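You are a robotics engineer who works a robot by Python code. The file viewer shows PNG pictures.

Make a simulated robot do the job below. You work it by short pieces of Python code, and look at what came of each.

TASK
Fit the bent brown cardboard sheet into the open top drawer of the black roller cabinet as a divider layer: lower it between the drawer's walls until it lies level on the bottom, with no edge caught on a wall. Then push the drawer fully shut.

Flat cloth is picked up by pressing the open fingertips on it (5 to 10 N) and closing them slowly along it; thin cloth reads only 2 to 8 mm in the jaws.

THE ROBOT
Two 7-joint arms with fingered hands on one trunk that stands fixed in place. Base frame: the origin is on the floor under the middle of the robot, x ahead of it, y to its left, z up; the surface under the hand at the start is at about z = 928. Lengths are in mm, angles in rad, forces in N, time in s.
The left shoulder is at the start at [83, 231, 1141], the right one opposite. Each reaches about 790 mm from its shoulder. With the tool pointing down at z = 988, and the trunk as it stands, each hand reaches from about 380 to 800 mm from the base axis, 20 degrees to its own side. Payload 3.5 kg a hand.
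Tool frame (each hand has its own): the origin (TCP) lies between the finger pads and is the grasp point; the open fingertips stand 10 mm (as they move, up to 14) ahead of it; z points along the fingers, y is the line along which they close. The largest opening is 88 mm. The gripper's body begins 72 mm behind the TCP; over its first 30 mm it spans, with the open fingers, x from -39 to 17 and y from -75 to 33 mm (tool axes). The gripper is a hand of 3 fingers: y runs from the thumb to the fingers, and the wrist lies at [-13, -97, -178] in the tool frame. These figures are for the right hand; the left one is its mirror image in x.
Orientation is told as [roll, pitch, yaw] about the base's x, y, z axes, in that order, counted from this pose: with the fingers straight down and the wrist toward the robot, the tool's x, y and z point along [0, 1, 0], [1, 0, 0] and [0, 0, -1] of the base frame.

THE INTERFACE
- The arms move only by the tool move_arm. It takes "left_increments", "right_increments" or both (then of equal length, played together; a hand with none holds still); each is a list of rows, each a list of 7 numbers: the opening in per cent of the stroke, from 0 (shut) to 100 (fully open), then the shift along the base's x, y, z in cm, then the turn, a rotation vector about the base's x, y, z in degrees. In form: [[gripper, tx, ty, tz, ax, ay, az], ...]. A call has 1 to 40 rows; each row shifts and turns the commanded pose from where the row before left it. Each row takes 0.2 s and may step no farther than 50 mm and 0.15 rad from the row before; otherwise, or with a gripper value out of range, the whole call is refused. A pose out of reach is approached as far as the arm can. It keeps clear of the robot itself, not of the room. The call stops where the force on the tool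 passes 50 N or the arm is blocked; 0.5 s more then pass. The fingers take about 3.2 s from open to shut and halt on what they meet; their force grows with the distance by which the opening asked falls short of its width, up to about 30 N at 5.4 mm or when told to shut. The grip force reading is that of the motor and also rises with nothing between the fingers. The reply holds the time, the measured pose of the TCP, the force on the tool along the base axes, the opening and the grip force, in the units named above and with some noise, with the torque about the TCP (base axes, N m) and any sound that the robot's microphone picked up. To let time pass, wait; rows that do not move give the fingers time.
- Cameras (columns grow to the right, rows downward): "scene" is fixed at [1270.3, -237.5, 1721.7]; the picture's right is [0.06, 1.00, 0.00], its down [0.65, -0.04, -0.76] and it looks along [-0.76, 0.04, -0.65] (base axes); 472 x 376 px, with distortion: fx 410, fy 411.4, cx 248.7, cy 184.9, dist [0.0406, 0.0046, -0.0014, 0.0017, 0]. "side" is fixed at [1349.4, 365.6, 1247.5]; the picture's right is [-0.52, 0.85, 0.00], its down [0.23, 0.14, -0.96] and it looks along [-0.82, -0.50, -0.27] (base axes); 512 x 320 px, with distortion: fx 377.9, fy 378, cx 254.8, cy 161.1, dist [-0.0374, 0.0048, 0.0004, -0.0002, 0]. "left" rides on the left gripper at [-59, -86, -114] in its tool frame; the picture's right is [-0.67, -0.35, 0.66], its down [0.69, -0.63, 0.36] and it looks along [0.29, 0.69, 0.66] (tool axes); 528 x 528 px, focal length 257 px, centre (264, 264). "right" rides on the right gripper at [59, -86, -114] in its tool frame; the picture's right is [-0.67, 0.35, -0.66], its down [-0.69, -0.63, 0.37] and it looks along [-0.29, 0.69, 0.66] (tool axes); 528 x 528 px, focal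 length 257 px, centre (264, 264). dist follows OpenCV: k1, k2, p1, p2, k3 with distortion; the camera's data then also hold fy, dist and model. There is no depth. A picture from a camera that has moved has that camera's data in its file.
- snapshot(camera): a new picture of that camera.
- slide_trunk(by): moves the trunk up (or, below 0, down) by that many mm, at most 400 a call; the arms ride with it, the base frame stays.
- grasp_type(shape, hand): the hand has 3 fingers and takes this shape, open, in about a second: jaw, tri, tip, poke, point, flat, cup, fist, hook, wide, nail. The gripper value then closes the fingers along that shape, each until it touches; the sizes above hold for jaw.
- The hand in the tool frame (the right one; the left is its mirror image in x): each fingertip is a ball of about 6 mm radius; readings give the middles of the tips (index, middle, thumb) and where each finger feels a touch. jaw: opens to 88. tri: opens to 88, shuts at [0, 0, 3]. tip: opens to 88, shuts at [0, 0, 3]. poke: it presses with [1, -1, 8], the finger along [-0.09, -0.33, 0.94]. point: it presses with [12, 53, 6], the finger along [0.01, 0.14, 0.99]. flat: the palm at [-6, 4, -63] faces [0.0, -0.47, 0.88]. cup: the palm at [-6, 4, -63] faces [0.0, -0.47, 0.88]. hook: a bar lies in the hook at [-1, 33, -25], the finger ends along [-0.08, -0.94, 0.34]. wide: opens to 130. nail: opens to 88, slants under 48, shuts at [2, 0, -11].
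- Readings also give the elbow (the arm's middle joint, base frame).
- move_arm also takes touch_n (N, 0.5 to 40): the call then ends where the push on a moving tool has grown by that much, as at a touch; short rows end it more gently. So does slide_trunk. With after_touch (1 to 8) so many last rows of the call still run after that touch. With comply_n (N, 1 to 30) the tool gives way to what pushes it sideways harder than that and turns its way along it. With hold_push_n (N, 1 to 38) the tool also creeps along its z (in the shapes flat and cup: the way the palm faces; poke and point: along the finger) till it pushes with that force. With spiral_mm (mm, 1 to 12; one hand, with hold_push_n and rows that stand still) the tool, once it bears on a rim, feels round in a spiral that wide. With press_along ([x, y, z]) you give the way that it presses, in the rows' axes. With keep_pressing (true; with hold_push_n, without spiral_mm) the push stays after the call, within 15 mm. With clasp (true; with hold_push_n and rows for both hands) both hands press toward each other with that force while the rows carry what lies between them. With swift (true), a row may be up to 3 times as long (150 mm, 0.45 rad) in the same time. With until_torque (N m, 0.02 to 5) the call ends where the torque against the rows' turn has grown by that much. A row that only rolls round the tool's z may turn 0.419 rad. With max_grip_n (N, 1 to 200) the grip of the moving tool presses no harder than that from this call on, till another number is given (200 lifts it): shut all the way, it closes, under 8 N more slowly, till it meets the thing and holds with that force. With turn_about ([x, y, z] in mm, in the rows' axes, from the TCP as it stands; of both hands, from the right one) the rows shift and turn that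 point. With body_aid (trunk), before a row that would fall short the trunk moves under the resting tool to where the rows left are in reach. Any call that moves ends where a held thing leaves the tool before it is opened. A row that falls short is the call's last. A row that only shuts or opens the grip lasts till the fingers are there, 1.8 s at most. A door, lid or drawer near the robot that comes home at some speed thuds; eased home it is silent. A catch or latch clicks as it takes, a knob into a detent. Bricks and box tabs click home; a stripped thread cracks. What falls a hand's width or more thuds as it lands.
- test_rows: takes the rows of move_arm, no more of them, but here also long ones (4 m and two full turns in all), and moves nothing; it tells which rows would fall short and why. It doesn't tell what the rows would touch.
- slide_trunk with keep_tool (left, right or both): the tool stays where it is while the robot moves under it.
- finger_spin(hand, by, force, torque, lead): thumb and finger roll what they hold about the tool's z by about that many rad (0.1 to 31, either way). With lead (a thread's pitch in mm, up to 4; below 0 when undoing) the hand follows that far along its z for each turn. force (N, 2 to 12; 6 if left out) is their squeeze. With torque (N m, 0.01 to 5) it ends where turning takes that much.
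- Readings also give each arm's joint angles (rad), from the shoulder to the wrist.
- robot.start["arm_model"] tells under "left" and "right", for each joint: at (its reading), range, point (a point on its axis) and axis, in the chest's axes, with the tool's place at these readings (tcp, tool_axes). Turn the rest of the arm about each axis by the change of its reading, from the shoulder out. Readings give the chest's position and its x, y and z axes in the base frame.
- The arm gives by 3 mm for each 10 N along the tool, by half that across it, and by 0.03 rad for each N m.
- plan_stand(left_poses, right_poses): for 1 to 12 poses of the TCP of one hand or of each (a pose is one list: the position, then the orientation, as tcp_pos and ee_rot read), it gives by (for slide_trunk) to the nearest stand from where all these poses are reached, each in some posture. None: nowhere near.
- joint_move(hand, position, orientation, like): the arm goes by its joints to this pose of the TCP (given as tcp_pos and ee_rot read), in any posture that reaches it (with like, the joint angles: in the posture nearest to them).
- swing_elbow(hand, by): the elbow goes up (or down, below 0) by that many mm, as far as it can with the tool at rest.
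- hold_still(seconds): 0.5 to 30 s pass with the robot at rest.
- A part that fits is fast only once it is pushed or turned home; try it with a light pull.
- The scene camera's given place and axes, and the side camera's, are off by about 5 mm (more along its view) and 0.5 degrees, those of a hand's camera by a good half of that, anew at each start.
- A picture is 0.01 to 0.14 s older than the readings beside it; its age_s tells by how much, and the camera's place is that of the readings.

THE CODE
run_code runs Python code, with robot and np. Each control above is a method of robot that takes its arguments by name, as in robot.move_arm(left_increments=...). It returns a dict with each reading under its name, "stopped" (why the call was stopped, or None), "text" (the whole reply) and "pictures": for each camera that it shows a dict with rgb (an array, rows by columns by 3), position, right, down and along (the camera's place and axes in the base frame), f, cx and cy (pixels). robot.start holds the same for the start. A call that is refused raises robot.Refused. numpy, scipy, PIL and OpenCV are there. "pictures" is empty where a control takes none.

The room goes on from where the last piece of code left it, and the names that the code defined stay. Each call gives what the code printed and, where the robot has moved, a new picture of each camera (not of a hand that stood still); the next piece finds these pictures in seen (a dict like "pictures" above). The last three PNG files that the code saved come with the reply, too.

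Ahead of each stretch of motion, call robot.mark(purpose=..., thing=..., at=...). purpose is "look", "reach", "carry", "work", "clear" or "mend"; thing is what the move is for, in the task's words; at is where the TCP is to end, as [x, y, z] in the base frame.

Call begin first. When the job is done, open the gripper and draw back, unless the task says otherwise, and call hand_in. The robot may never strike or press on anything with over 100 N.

Request:
begin()

```text
The code runs in /workdir/runs/start0.
time_s: 0.0
left_tcp_pos: [534.1, 93.3, 1234.1]
left_ee_rot: [0.0, -0.001, 0.0]
left_ft_force: [0.0, -0.7, -0.2]
left_torque: [-0.01, 0.02, 0.01]
left_width: 87.5
left_gripper_force: 0.0
left_shape: jaw
left_fingertips: [[-5.4, 48.9, 1.5], [9.7, 49.3, 4.0], [-0.1, -49.8, 1.0]]
left_joint angles: [2.15, 0.955, -1.145, 1.545, 2.182, -2.059, 1.758]
left_elbow: [317.2, 343.8, 1293.3]
right_tcp_pos: [492.6, -260.3, 1258.9]
right_ee_rot: [0.002, 0.004, 0.0]
right_ft_force: [0.2, -0.4, 0.0]
right_torque: [0.0, -0.01, -0.04]
right_width: 87.7
right_gripper_force: 0.0
right_shape: jaw
right_fingertips: [[4.4, 48.1, 2.0], [-9.4, 50.1, 3.5], [0.1, -49.7, 0.9]]
right_joint angles: [2.222, 1.445, -1.255, 1.705, -2.105, 1.974, -3.005]
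right_elbow: [225.5, -454.1, 1294.6]
trunk travel left (down, up): [-199.0, 255.0]
chest position: [25.0, -1.7, 1122.0]
chest axes: [[0.9846, 0.0001, -0.1751], [0.0, 1.0, 0.0006], [0.1751, -0.0006, 0.9846]]
at 0 s; pictures: scene, right, left, side
```

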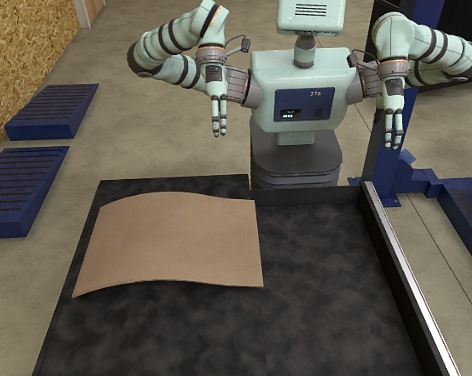

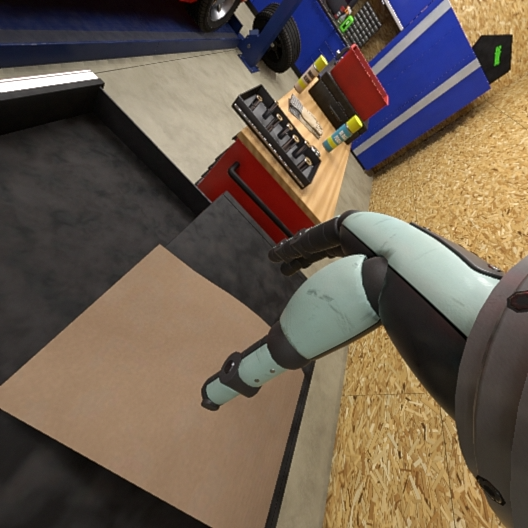

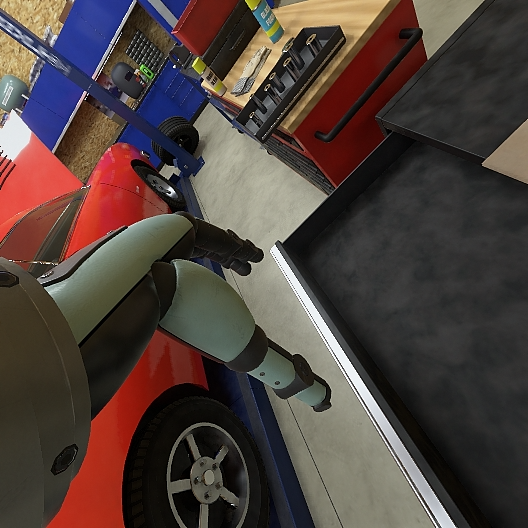

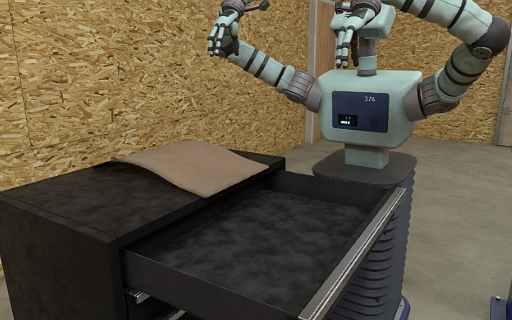

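```python
from PIL import Image
import cv2
S=robot.start
print(S.keys())
P=S['pictures']
for k,p in P.items():
    print(k,{a:(b if a!='rgb' else b.shape) for a,b in p.items()})
def up(p,name,s=3,box=None,gamma=1.0):
    im=p['rgb']
    if box: im=im[box[1]:box[3],box[0]:box[2]]
    im=(255*(im/255.0)**gamma).astype(np.uint8)
    im=cv2.resize(im,None,fx=s,fy=s,interpolation=cv2.INTER_CUBIC)
    Image.fromarray(im).save(name)
up(P['scene'],'a.png',3,gamma=0.6)
up(P['side'],'b.png',3,gamma=0.6)
print(S['arm_model'])
```

```text
dict_keys(['stopped', 'text', 'time_s', 'left_tcp_pos', 'left_ee_rot', 'left_ft_force', 'left_torque', 'left_width', 'left_gripper_force', 'left_shape', 'left_fingertips', 'left_joint angles', 'left_elbow', 'right_tcp_pos', 'right_ee_rot', 'right_ft_force', 'right_torque', 'right_width', 'right_gripper_force', 'right_shape', 'right_fingertips', 'right_joint angles', 'right_elbow', 'trunk travel left (down, up)', 'chest position', 'chest axes', 'pictures', 'arm_model'])
scene {'position': array([1270.3, -237.5, 1721.7]), 'right': array([0.0575, 0.9983, 0.    ]), 'down': array([ 0.645 , -0.0372, -0.7633]), 'along': array([-0.762 ,  0.0439, -0.6461]), 'f': 410.0, 'cx': 248.7, 'cy': 184.9, 'fy': 411.4, 'dist': array([ 0.0406,  0.0046, -0.0014,  0.0017,  0.    ]), 'model': 'radial', 'age_s': 0.047, 'rgb': (376, 472, 3)}
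right {'position': array([ 407.4, -199.2, 1372.4]), 'right': array([ 0.3501, -0.6705,  0.6541]), 'down': array([-0.6294, -0.6855, -0.366 ]), 'along': array([ 0.6938, -0.2836, -0.662 ]), 'f': 256.8, 'cx': 264.0, 'cy': 264.0, 'age_s': 0.025, 'rgb': (528, 528, 3)}
left {'position': array([ 449.2,   34.2, 1347.3]), 'right': array([-0.3498, -0.6685, -0.6563]), 'down': array([-0.6298,  0.6864, -0.3636]), 'along': array([ 0.6935,  0.2861, -0.6611]), 'f': 256.8, 'cx': 264.0, 'cy': 264.0, 'age_s': 0.039, 'rgb': (528, 528, 3)}
side {'position': array([1349.4,  365.6, 1247.5]), 'right': array([-0.5222,  0.8528,  0.    ]), 'down': array([ 0.2289,  0.1402, -0.9633]), 'along': array([-0.8215, -0.5031, -0.2684]), 'f': 377.9, 'cx': 254.8, 'cy': 161.1, 'fy': 378.0, 'dist': array([-0.0374,  0.0048,  0.0004, -0.0002,  0.    ]), 'model': 'radial', 'age_s': 0.031, 'rgb': (320, 512, 3)}
{'left': {'at': [2.15007, 0.95504, -1.14441, 1.54392, 2.18096, -2.05879, 1.75702], 'range': [[-1.15192, 2.96706], [-0.40143, 2.56563], [-2.56563, 2.56563], [0.03491, 2.51327], [-2.86234, 2.86234], [-2.86234, 2.86234], [-3.00197, 3.00197]], 'point': [[36.0, 173.7, 0.6], [52.6, 232.0, 30.1], [112.3, 273.0, 84.0], [258.6, 343.2, 221.6], [300.8, 277.5, 277.3], [350.2, 108.6, 359.8], [390.5, 108.6, 322.5]], 'axis': [[0.0009, -0.9555, -0.2949], [-0.5502, -0.2468, 0.7978], [-0.6617, -0.4539, -0.5968], [0.7116, -0.1294, -0.6906], [-0.254, 0.869, -0.4246], [-0.945, 0.16, -0.2852], [-0.7341, 0.0005, 0.679]], 'slides': [False, False, False, False, False, False, False], 'tcp': [477.1, 95.8, 202.1], 'tool_axes': [[-0.0001, 1.0, -0.0009], [0.9841, 0.0003, 0.1777], [0.1777, -0.0009, -0.9841]]}, 'right': {'at': [2.2225, 1.44461, -1.25402, 1.70588, -2.10452, 1.97432, -3.00528], 'range': [[-1.15192, 2.96706], [-0.40143, 2.56563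], [-2.56563, 2.56563], [0.03491, 2.51327], [-2.86234, 2.86234], [-2.86234, 2.86234], [-3.00197, 3.00197]], 'point': [[36.0, -172.3, 0.8], [51.7, -230.2, 31.5], [81.2, -302.1, 77.6], [164.5, -452.3, 203.1], [216.8, -408.2, 270.4], [303.9, -271.0, 377.0], [344.2, -271.0, 339.6]], 'axis': [[-0.0011, -0.9552, 0.2961], [0.6092, -0.2355, -0.7573], [0.3269, -0.7955, 0.5103], [-0.8039, 0.0499, 0.5927], [0.4483, 0.7056, 0.5488], [0.287, 0.858, -0.4261], [0.7334, 0.0, -0.6798]], 'slides': [False, False, False, False, False, False, False], 'tcp': [430.7, -258.3, 219.1], 'tool_axes': [[0.0002, 1.0, 0.0002], [0.9843, -0.0002, 0.1766], [0.1766, 0.0002, -0.9843]]}}
at 0 s; pictures: a.png, b.png
```

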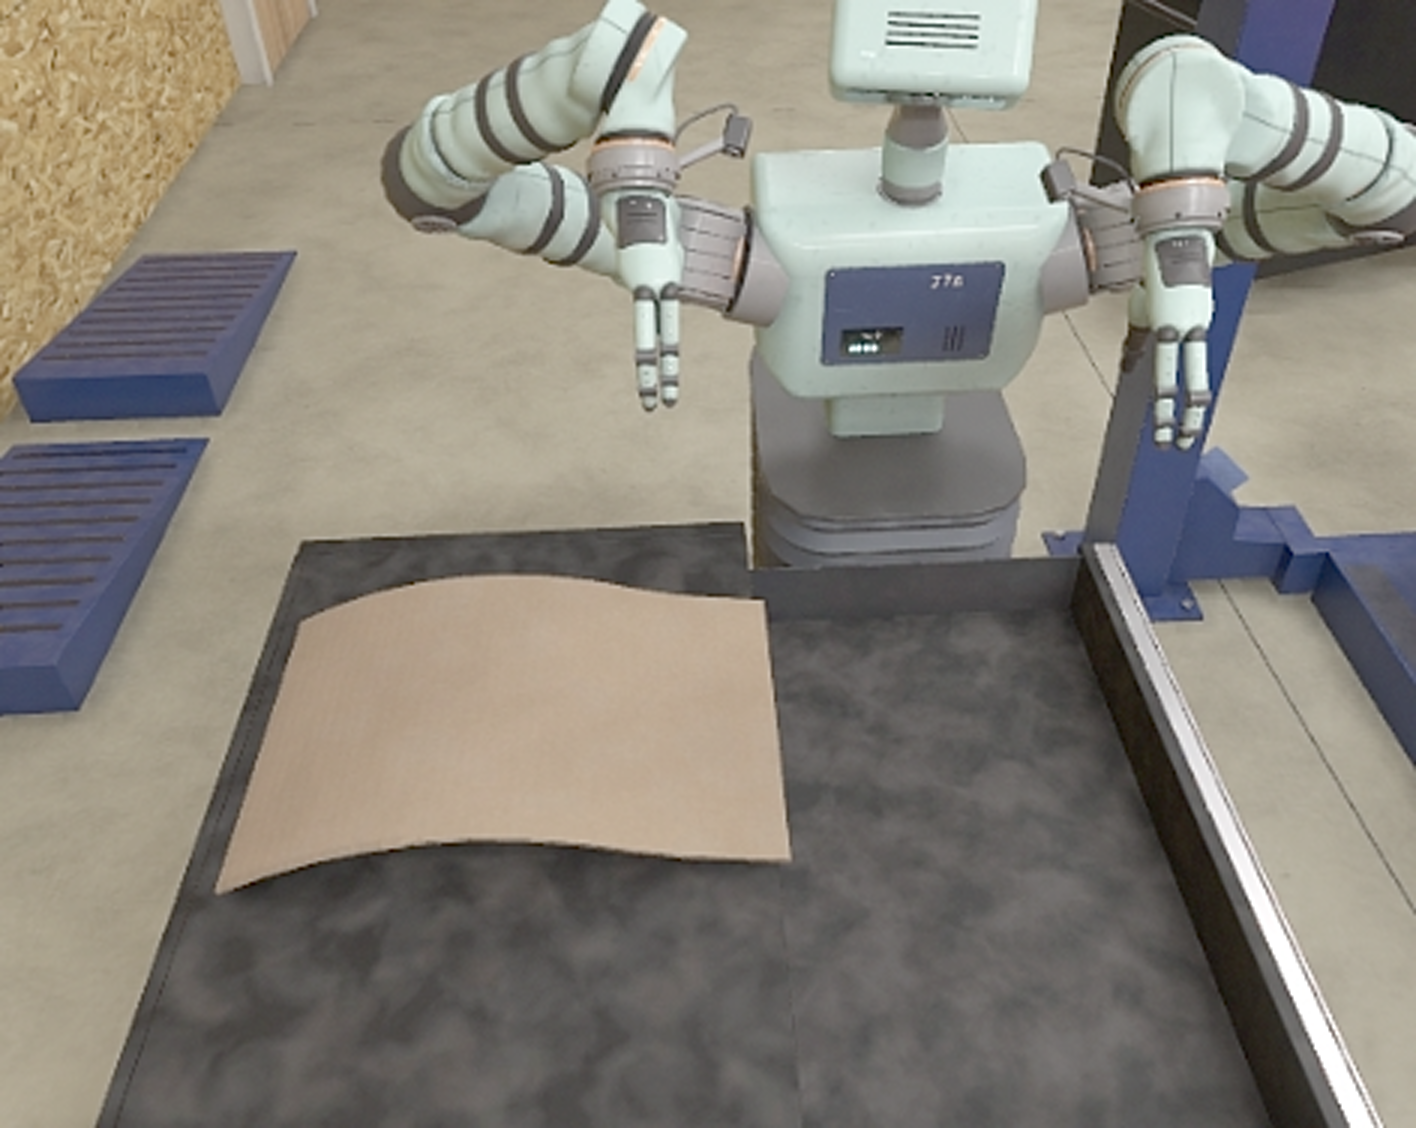

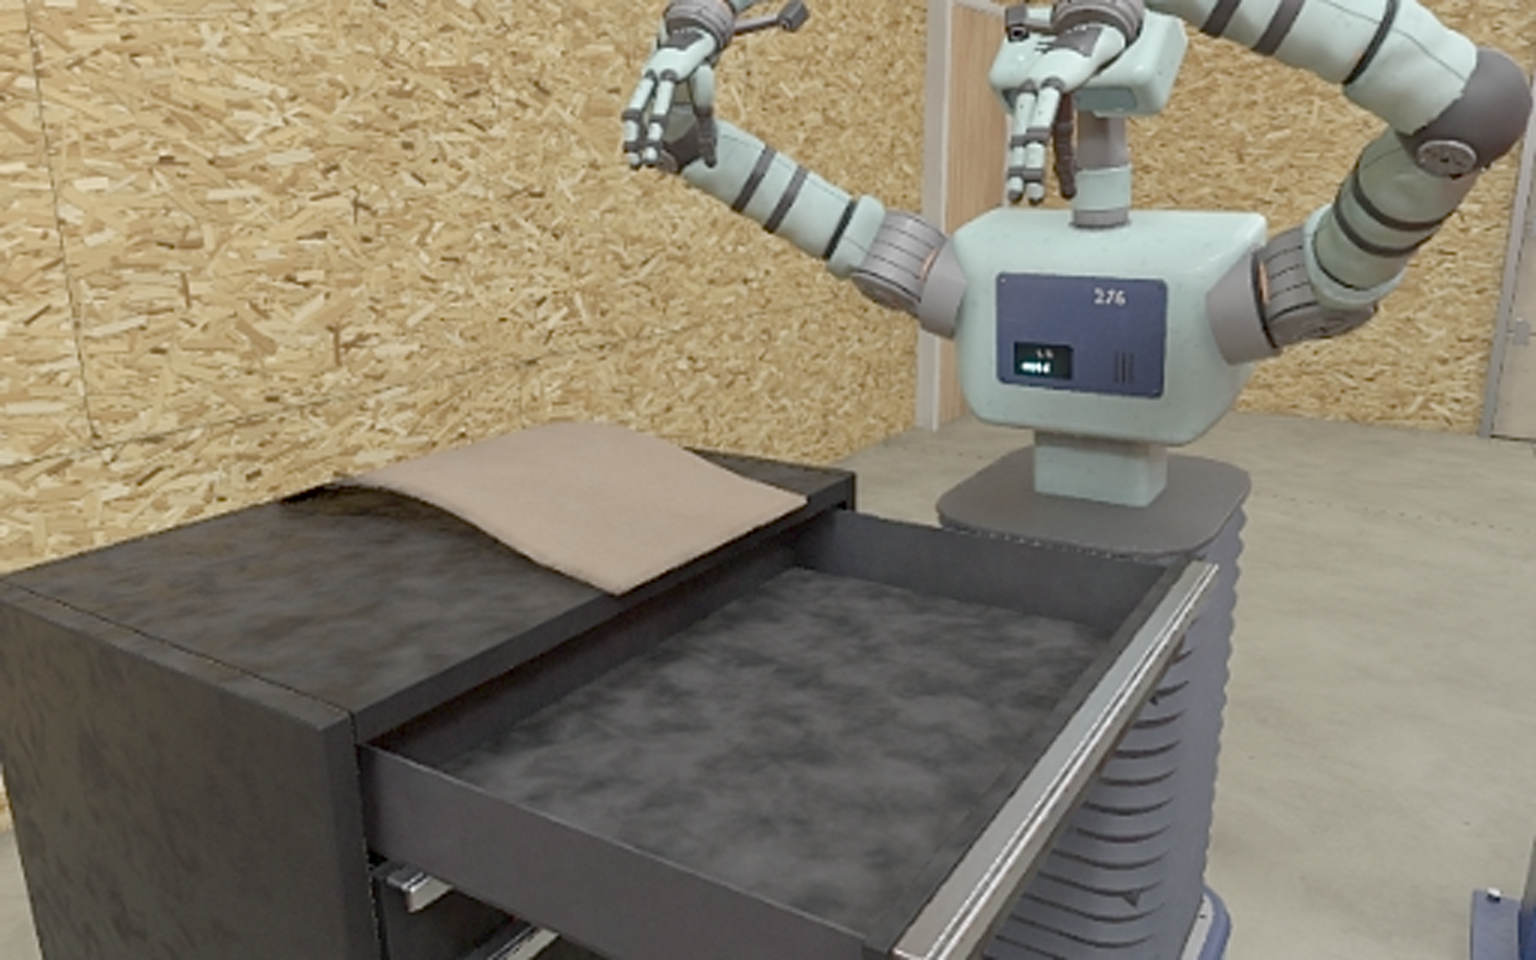

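```python
up(P['right'],'a.png',3,gamma=0.6)
up(P['left'],'b.png',3,gamma=0.6)
```

```text
at 0 s; pictures: a.png, b.png
```

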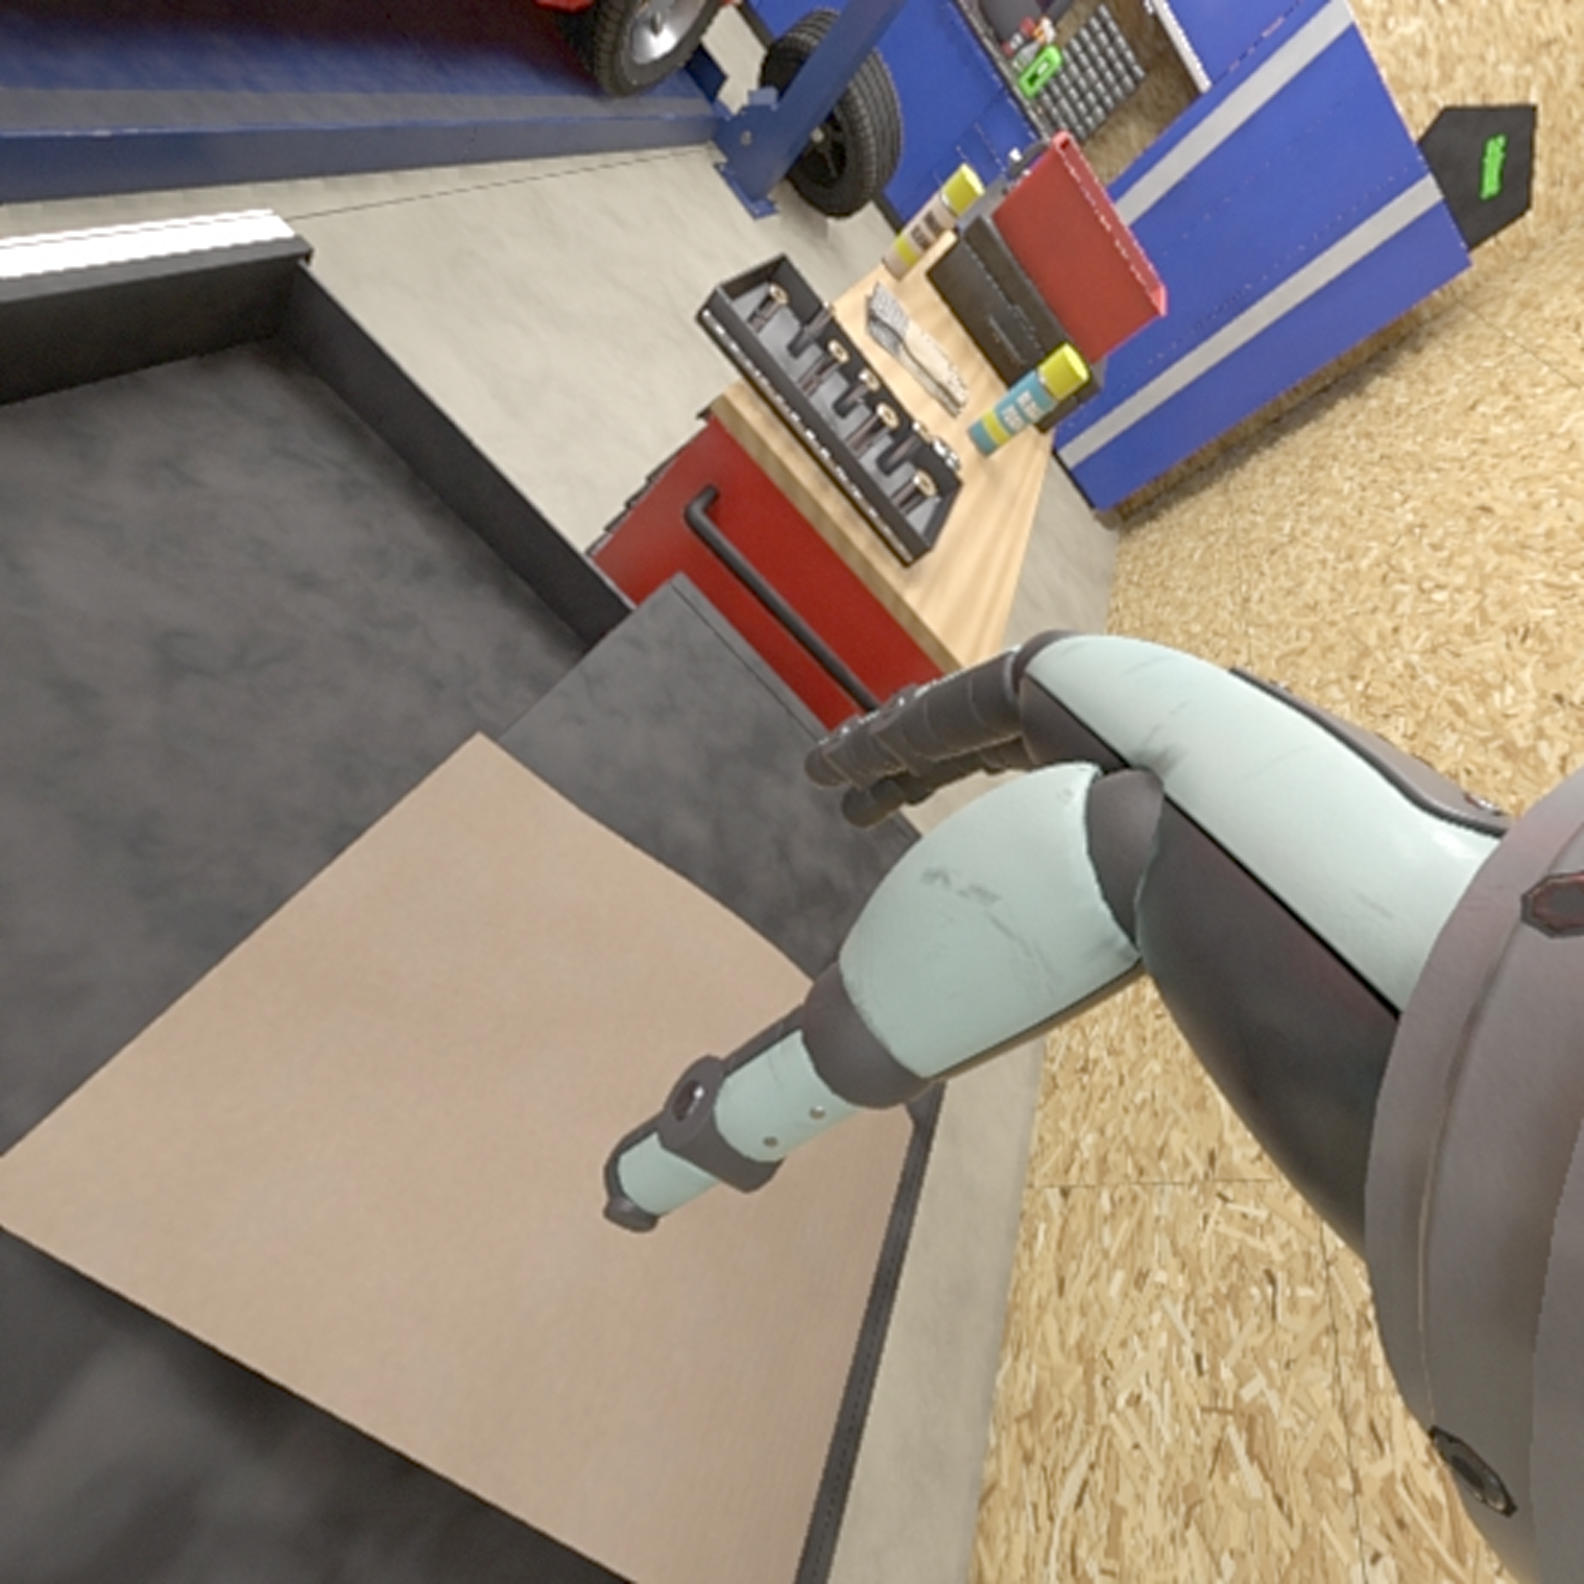

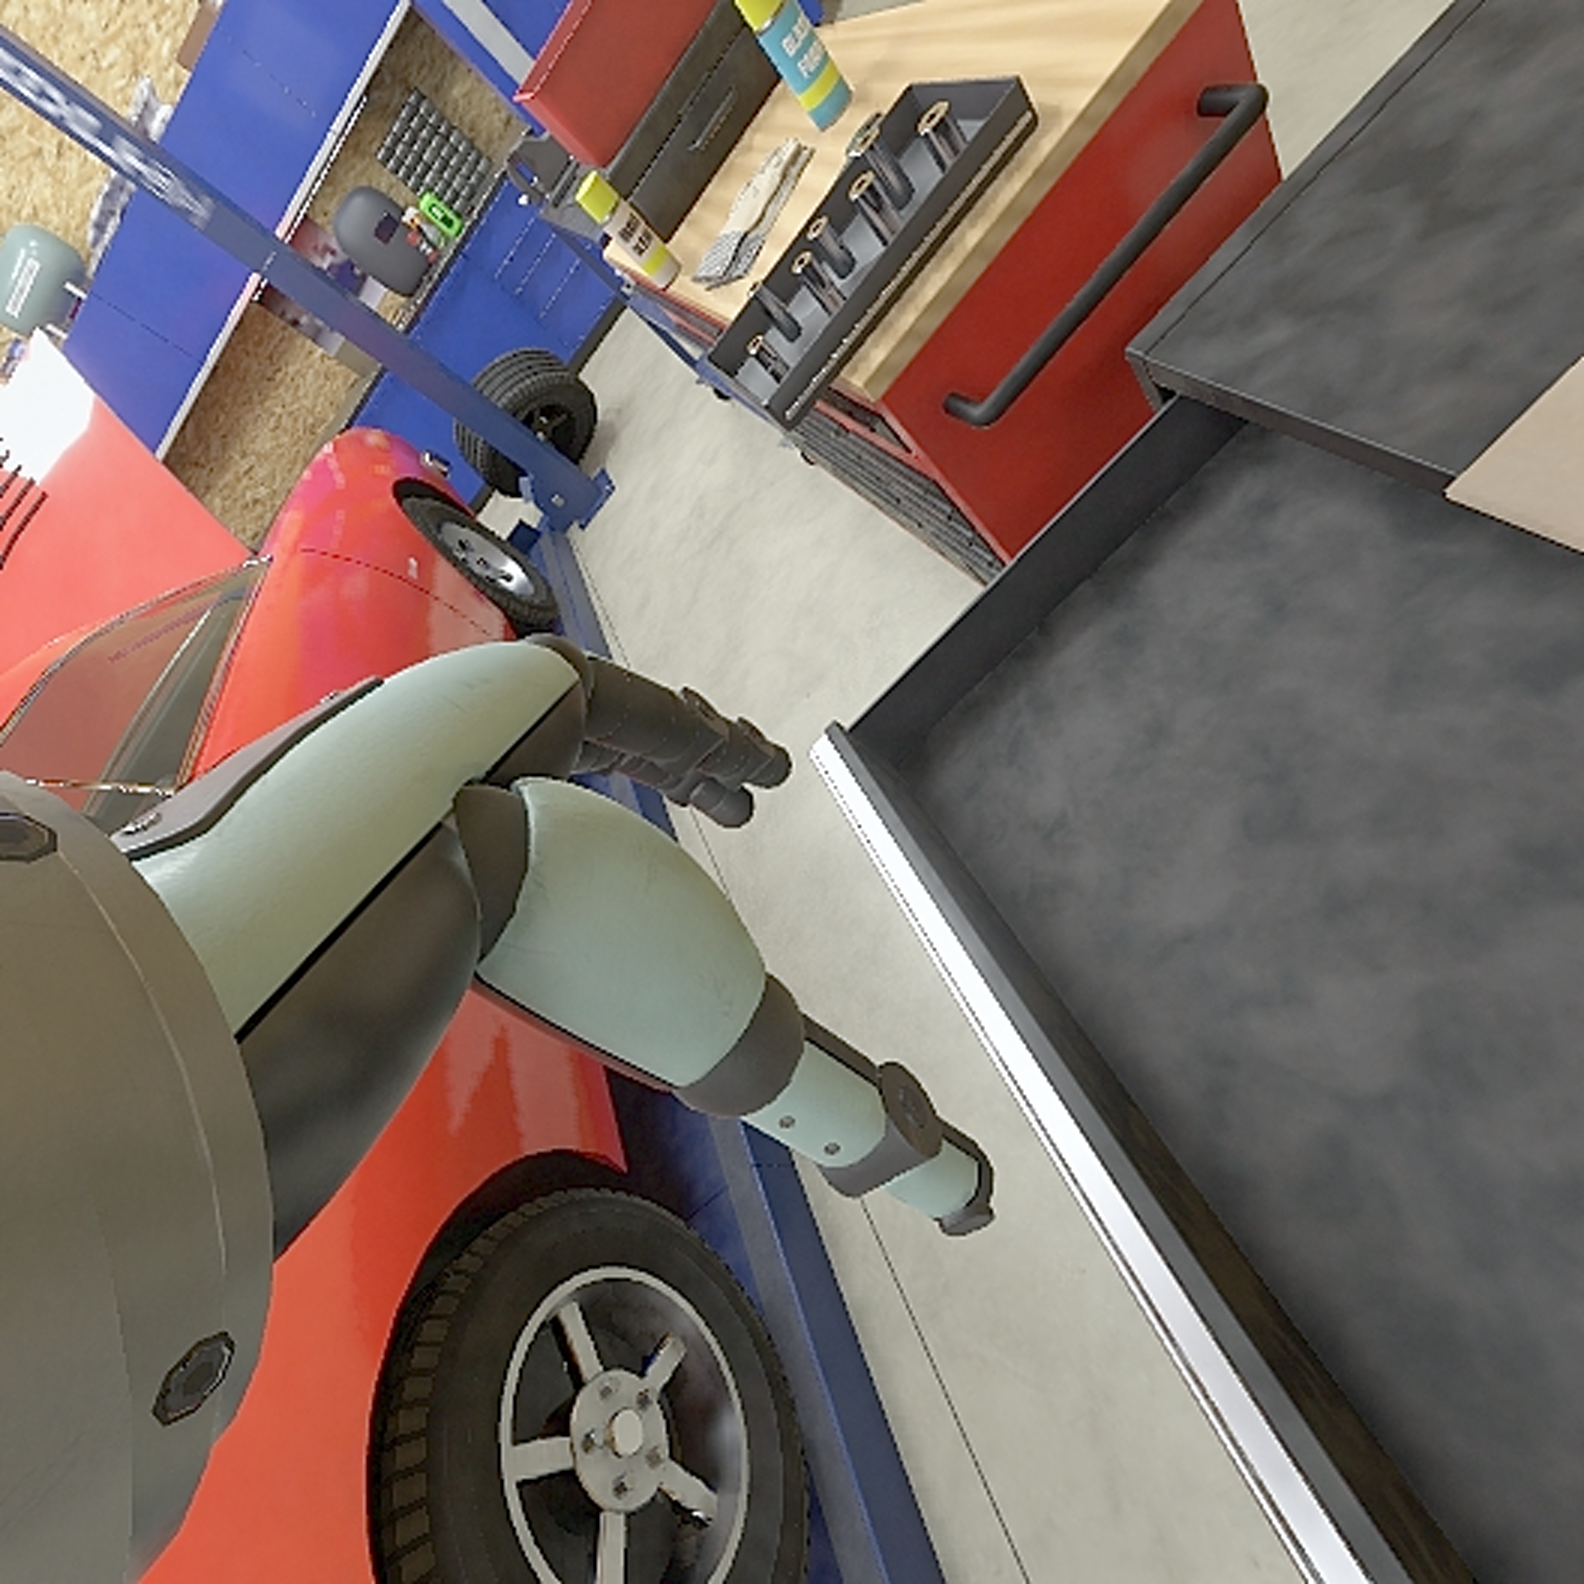

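```python
def ray(p,u,v):
    fx=p['f'];fy=p.get('fy',fx)
    K=np.array([[fx,0,p['cx']],[0,fy,p['cy']],[0,0,1.]])
    d=np.array(p.get('dist',np.zeros(5)),float)
    x,y=cv2.undistortPoints(np.array([[[u,v]]],float),K,d)[0,0]
    r=np.array(p['right'])*x+np.array(p['down'])*y+np.array(p['along'])
    return np.array(p['position'],float),r/np.linalg.norm(r)
def proj(p,X):
    X=np.atleast_2d(np.array(X,float))
    R=np.array([p['right'],p['down'],p['along']])
    c=(X-p['position'])@R.T
    fx=p['f'];fy=p.get('fy',fx)
    K=np.array([[fx,0,p['cx']],[0,fy,p['cy']],[0,0,1.]])
    d=np.array(p.get('dist',np.zeros(5)),float)
    return cv2.projectPoints(c,np.zeros(3),np.zeros(3),K,d)[0][:,0]
def tri(obs,PP=None,s=3):
    PP=PP or P
    A=np.zeros((3,3));b=np.zeros(3);L=[]
    for k,(u,v) in obs.items():
        o,r=ray(PP[k],(u+.5)/s-.5,(v+.5)/s-.5)
        M=np.eye(3)-np.outer(r,r);A+=M;b+=M@o;L.append((o,M))
    X=np.linalg.solve(A,b)
    return X.round(1),[round(float(np.linalg.norm(M@(X-o))),1) for o,M in L]
def onz(p,u,v,z,s=3,ax=2):
    o,r=ray(p,(u+.5)/s-.5,(v+.5)/s-.5)
    return (o+r*(z-o[ax])/r[ax]).round(1)
pts={
'sheet far +y':dict(scene=(791,860),side=(620,595),right=(479,731),left=(1447,494)),
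'sheet near +y':dict(scene=(764,601),side=(808,499)),
'sheet far -y':dict(scene=(216,893),side=(285,500)),
'cab near front':dict(scene=(744,522),side=(855,472)),
'cab far front':dict(side=(325,728),right=(681,572),left=(1127,351)),
'drawer near front inner top':dict(scene=(1080,556),side=(1170,566)),
'drawer near front inner bot':dict(scene=(1070,609),side=(1112,637)),
'handle near':dict(scene=(1115,544),side=(1217,566)),
'handle far':dict(side=(935,962),right=(272,210),left=(810,750)),
'drawer far front inner top':dict(side=(865,937),right=(303,264),left=(848,731)),
'drawer far front inner bot':dict(right=(280,337),left=(912,757)),
'drawer near wall at cab':dict(scene=(752,570),side=(838,510)),
'drawer far wall at cab':dict(side=(362,745),left=(1178,396)),
}
for k,o in pts.items(): print(k,tri(o))
for n,(u,v) in dict(cab_near_back=(302,542),cab_near_front=(744,522),cab_back2=(100,1127),cab_front2=(800,1100),sh_near_my=(299,624),sh_far_my=(216,893),sh_near_py=(764,601),sh_far_py=(791,860)).items():
    print(n,onz(P['scene'],u,v,928))
```

```text
sheet far +y (array([ 699. , -173.6,  928.5]), [2.8, 7.1, 5.8, 4.9])
sheet near +y (array([ 397.2, -169.6,  926.4]), [2.5, 2.5])
sheet far -y (array([ 693.7, -600.6,  930.6]), [8.7, 8.7])
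cab near front (array([ 271.4, -181.5,  923.8]), [3.0, 3.0])
cab far front (array([ 964. , -190. ,  926.2]), [6.9, 4.8, 2.6])
drawer near front inner top (array([307.4, 167.4, 890.3]), [2.6, 2.6])
drawer near front inner bot (array([356.4, 142.6, 843.5]), [13.8, 13.8])
handle near (array([294.9, 206.9, 894. ]), [2.3, 2.3])
handle far (array([940. , 197.3, 899.6]), [7.1, 3.0, 4.3])
drawer far front inner top (array([930.7, 159.5, 892.1]), [5.1, 2.6, 2.6])
drawer far front inner bot (array([893.5, 133.8, 855.4]), [2.2, 2.2])
drawer near wall at cab (array([ 315.5, -177. ,  893.6]), [0.9, 0.9])
drawer far wall at cab (array([ 928.9, -194.7,  892. ]), [0.8, 0.8])
cab_near_back [ 287.5 -630.3  928. ]
cab_near_front [ 280.5 -183.7  928. ]
cab_back2 [ 872.7 -628.9  928. ]
cab_front2 [ 884.3 -180.9  928. ]
sh_near_my [ 408.7 -607.1  928. ]
sh_far_my [ 701.3 -604.   928. ]
sh_near_py [ 401.9 -171.3  928. ]
sh_far_py [ 698.2 -170.7  928. ]
at 0 s; pictures: none, as the robot has not moved
```

```python
def crop(p,name,box,s=8,gamma=0.55,grid=10,marks=None):
    im=p['rgb'][box[1]:box[3],box[0]:box[2]]
    im=(255*(im/255.0)**gamma).astype(np.uint8)
    im=cv2.resize(im,None,fx=s,fy=s,interpolation=cv2.INTER_CUBIC).copy()
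    if grid:
        for u in range((box[0]//grid+1)*grid,box[2],grid):
            X=int((u-box[0]+.5)*s); cv2.line(im,(X,0),(X,10),(255,0,0),1); cv2.putText(im,str(u),(X-12,24),0,0.4,(255,0,0),1)
        for v in range((box[1]//grid+1)*grid,box[3],grid):
            Y=int((v-box[1]+.5)*s); cv2.line(im,(0,Y),(10,Y),(255,0,0),1); cv2.putText(im,str(v),(12,Y+4),0,0.4,(255,0,0),1)
    if marks is not None:
        for L in marks:
            q=proj(p,L); q=((q-np.array(box[:2])+.5)*s-.5)
            if len(q)==1: cv2.circle(im,tuple(int(a) for a in q[0]),4,(0,255,0),1)
            else: cv2.polylines(im,[np.round(q*16).astype(np.int32)],False,(0,255,0),1,cv2.LINE_AA,4)
    Image.fromarray(im).save(name)
crop(P['scene'],'a.png',(230,160,400,300),8)
crop(P['side'],'b.png',(80,125,300,215),7)
crop(P['scene'],'c.png',(60,170,280,310),7)
```

```text
at 0 s; pictures: a.png, b.png, c.png
```

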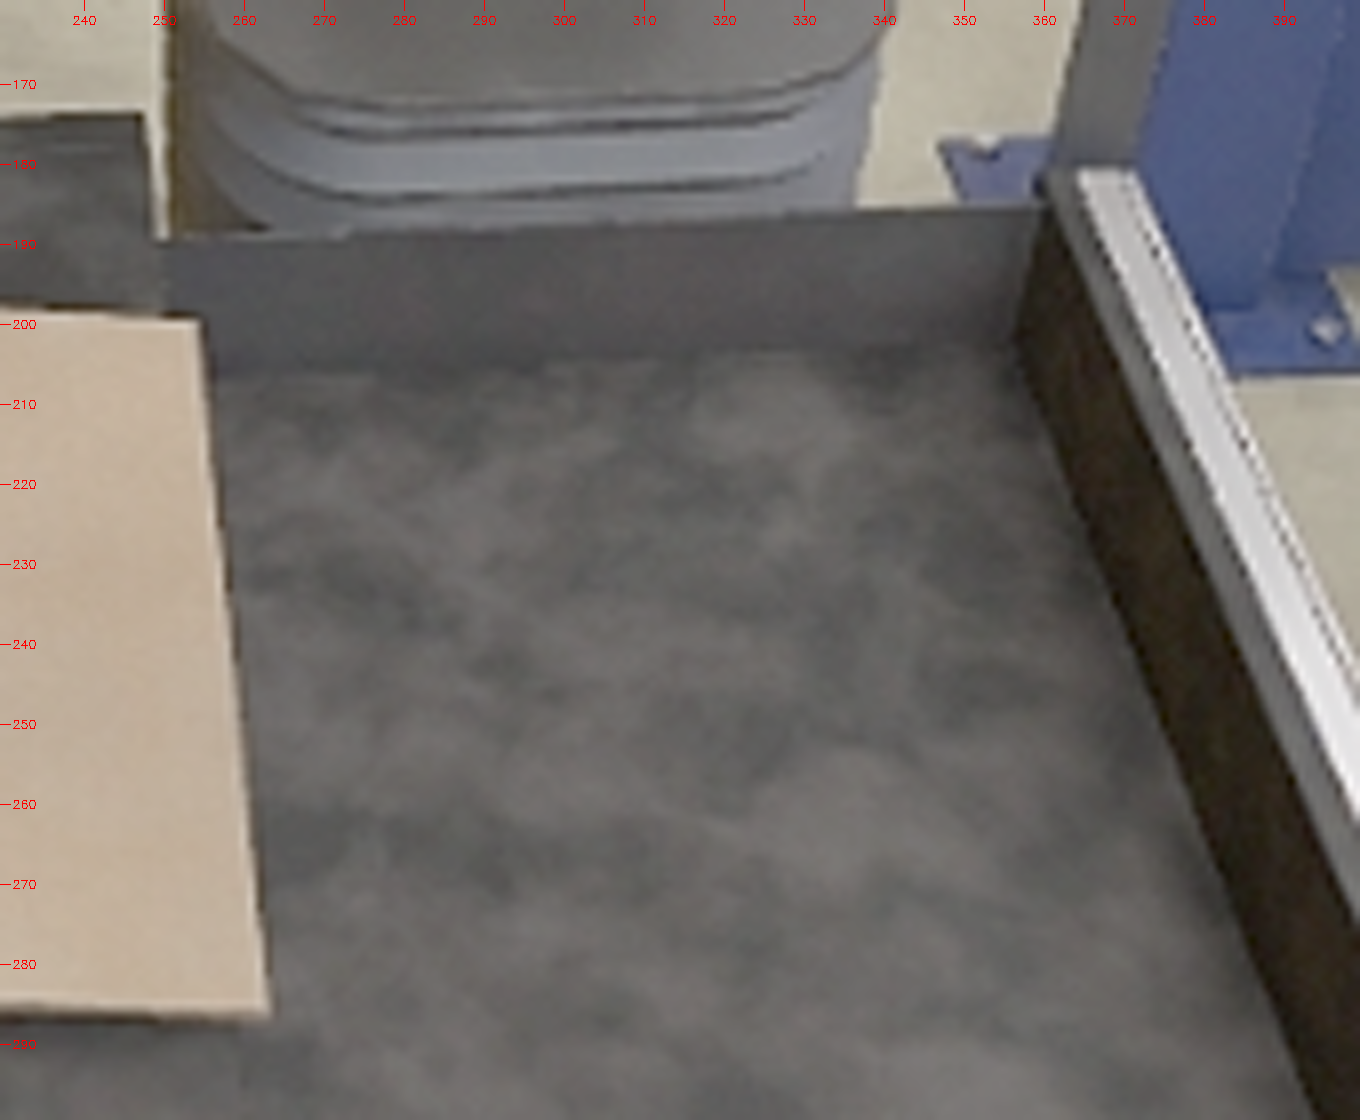

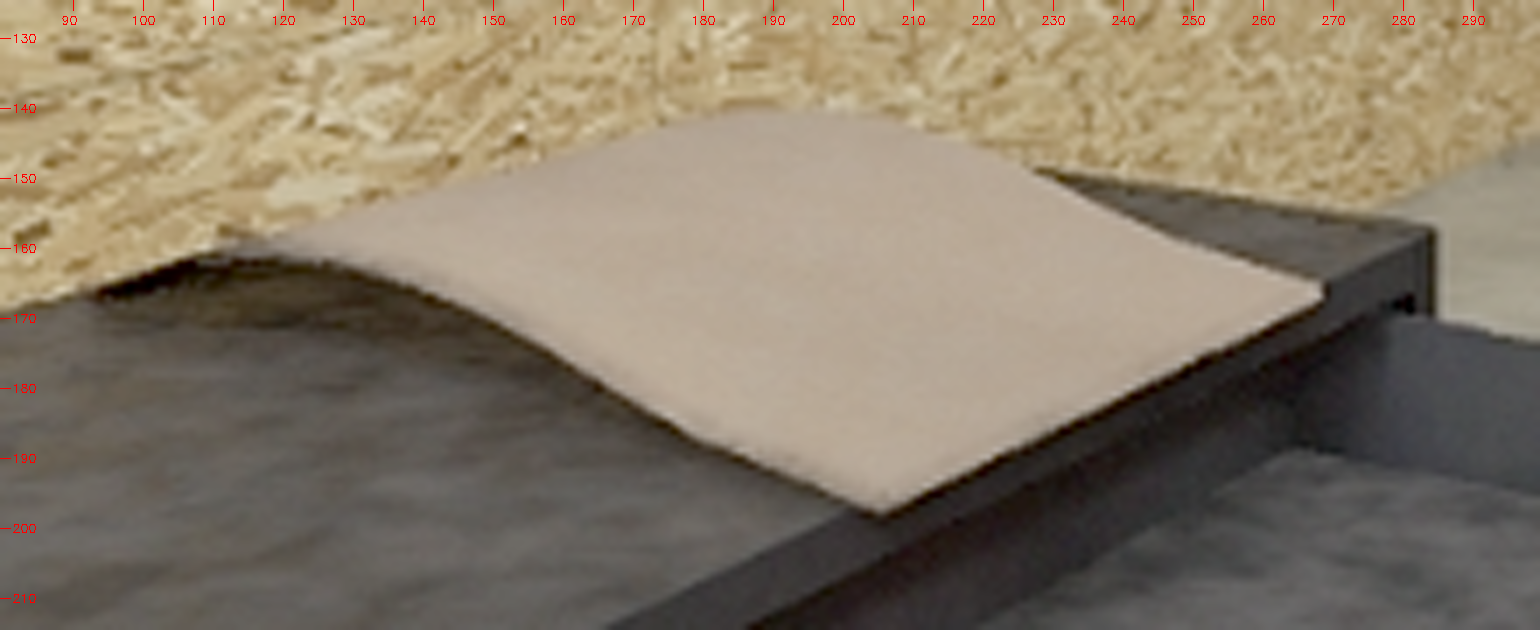

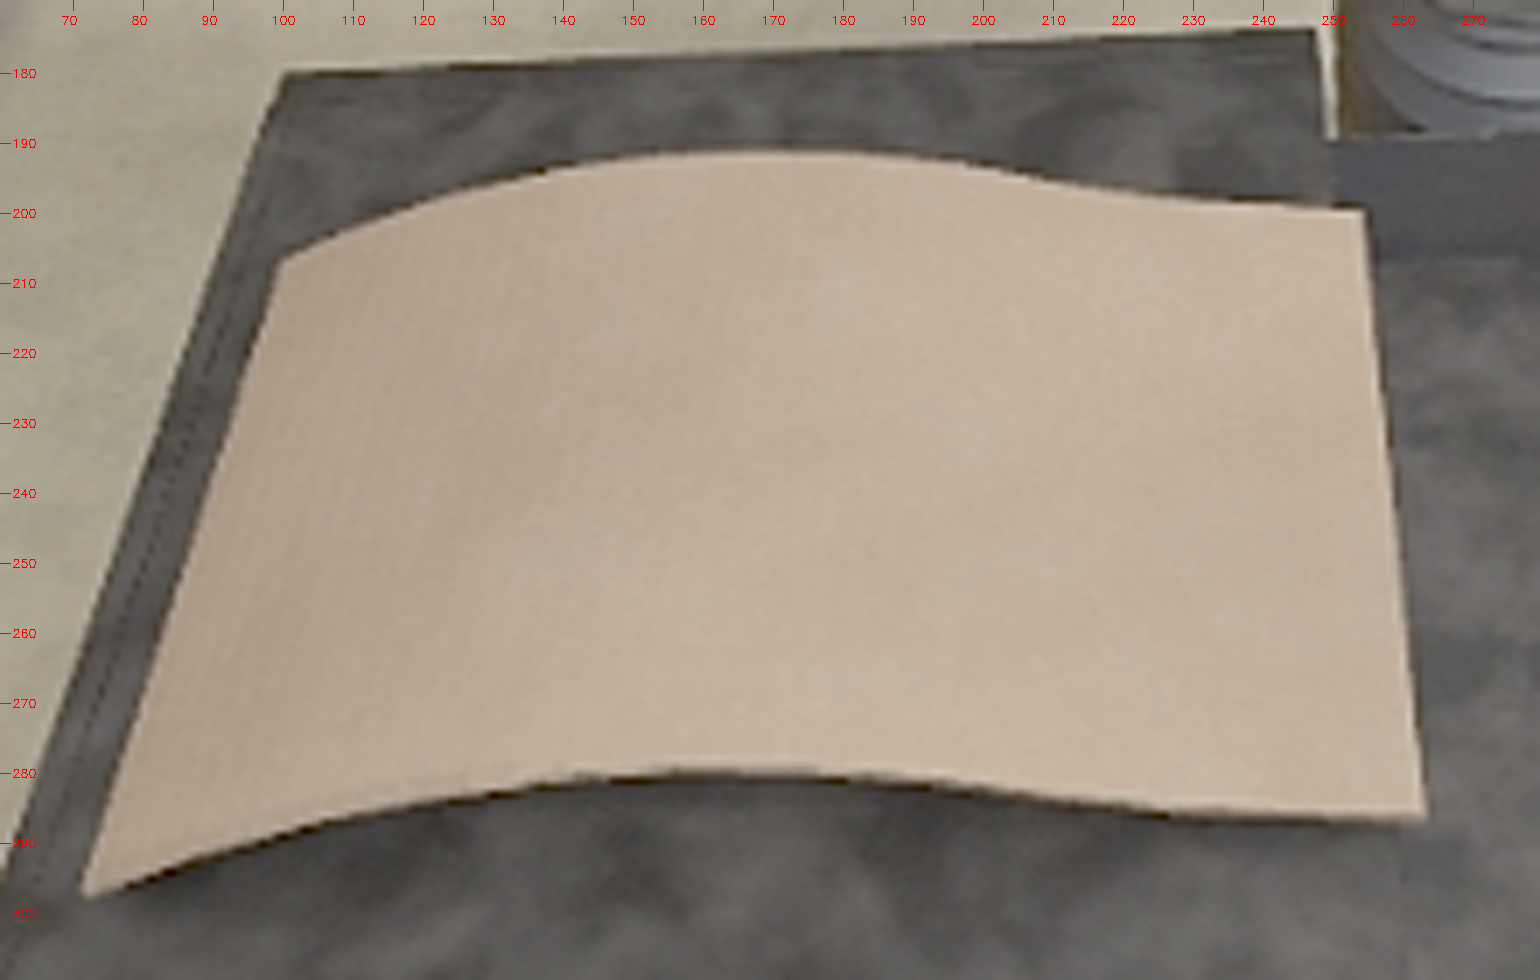

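```python
crop(P['side'],'a.png',(90,160,420,320),5)
crop(P['side'],'b.png',(195,0,385,80),8,gamma=0.8)
crop(P['scene'],'c.png',(195,80,420,160),7,gamma=0.8)
```

```text
at 0 s; pictures: a.png, b.png, c.png
```

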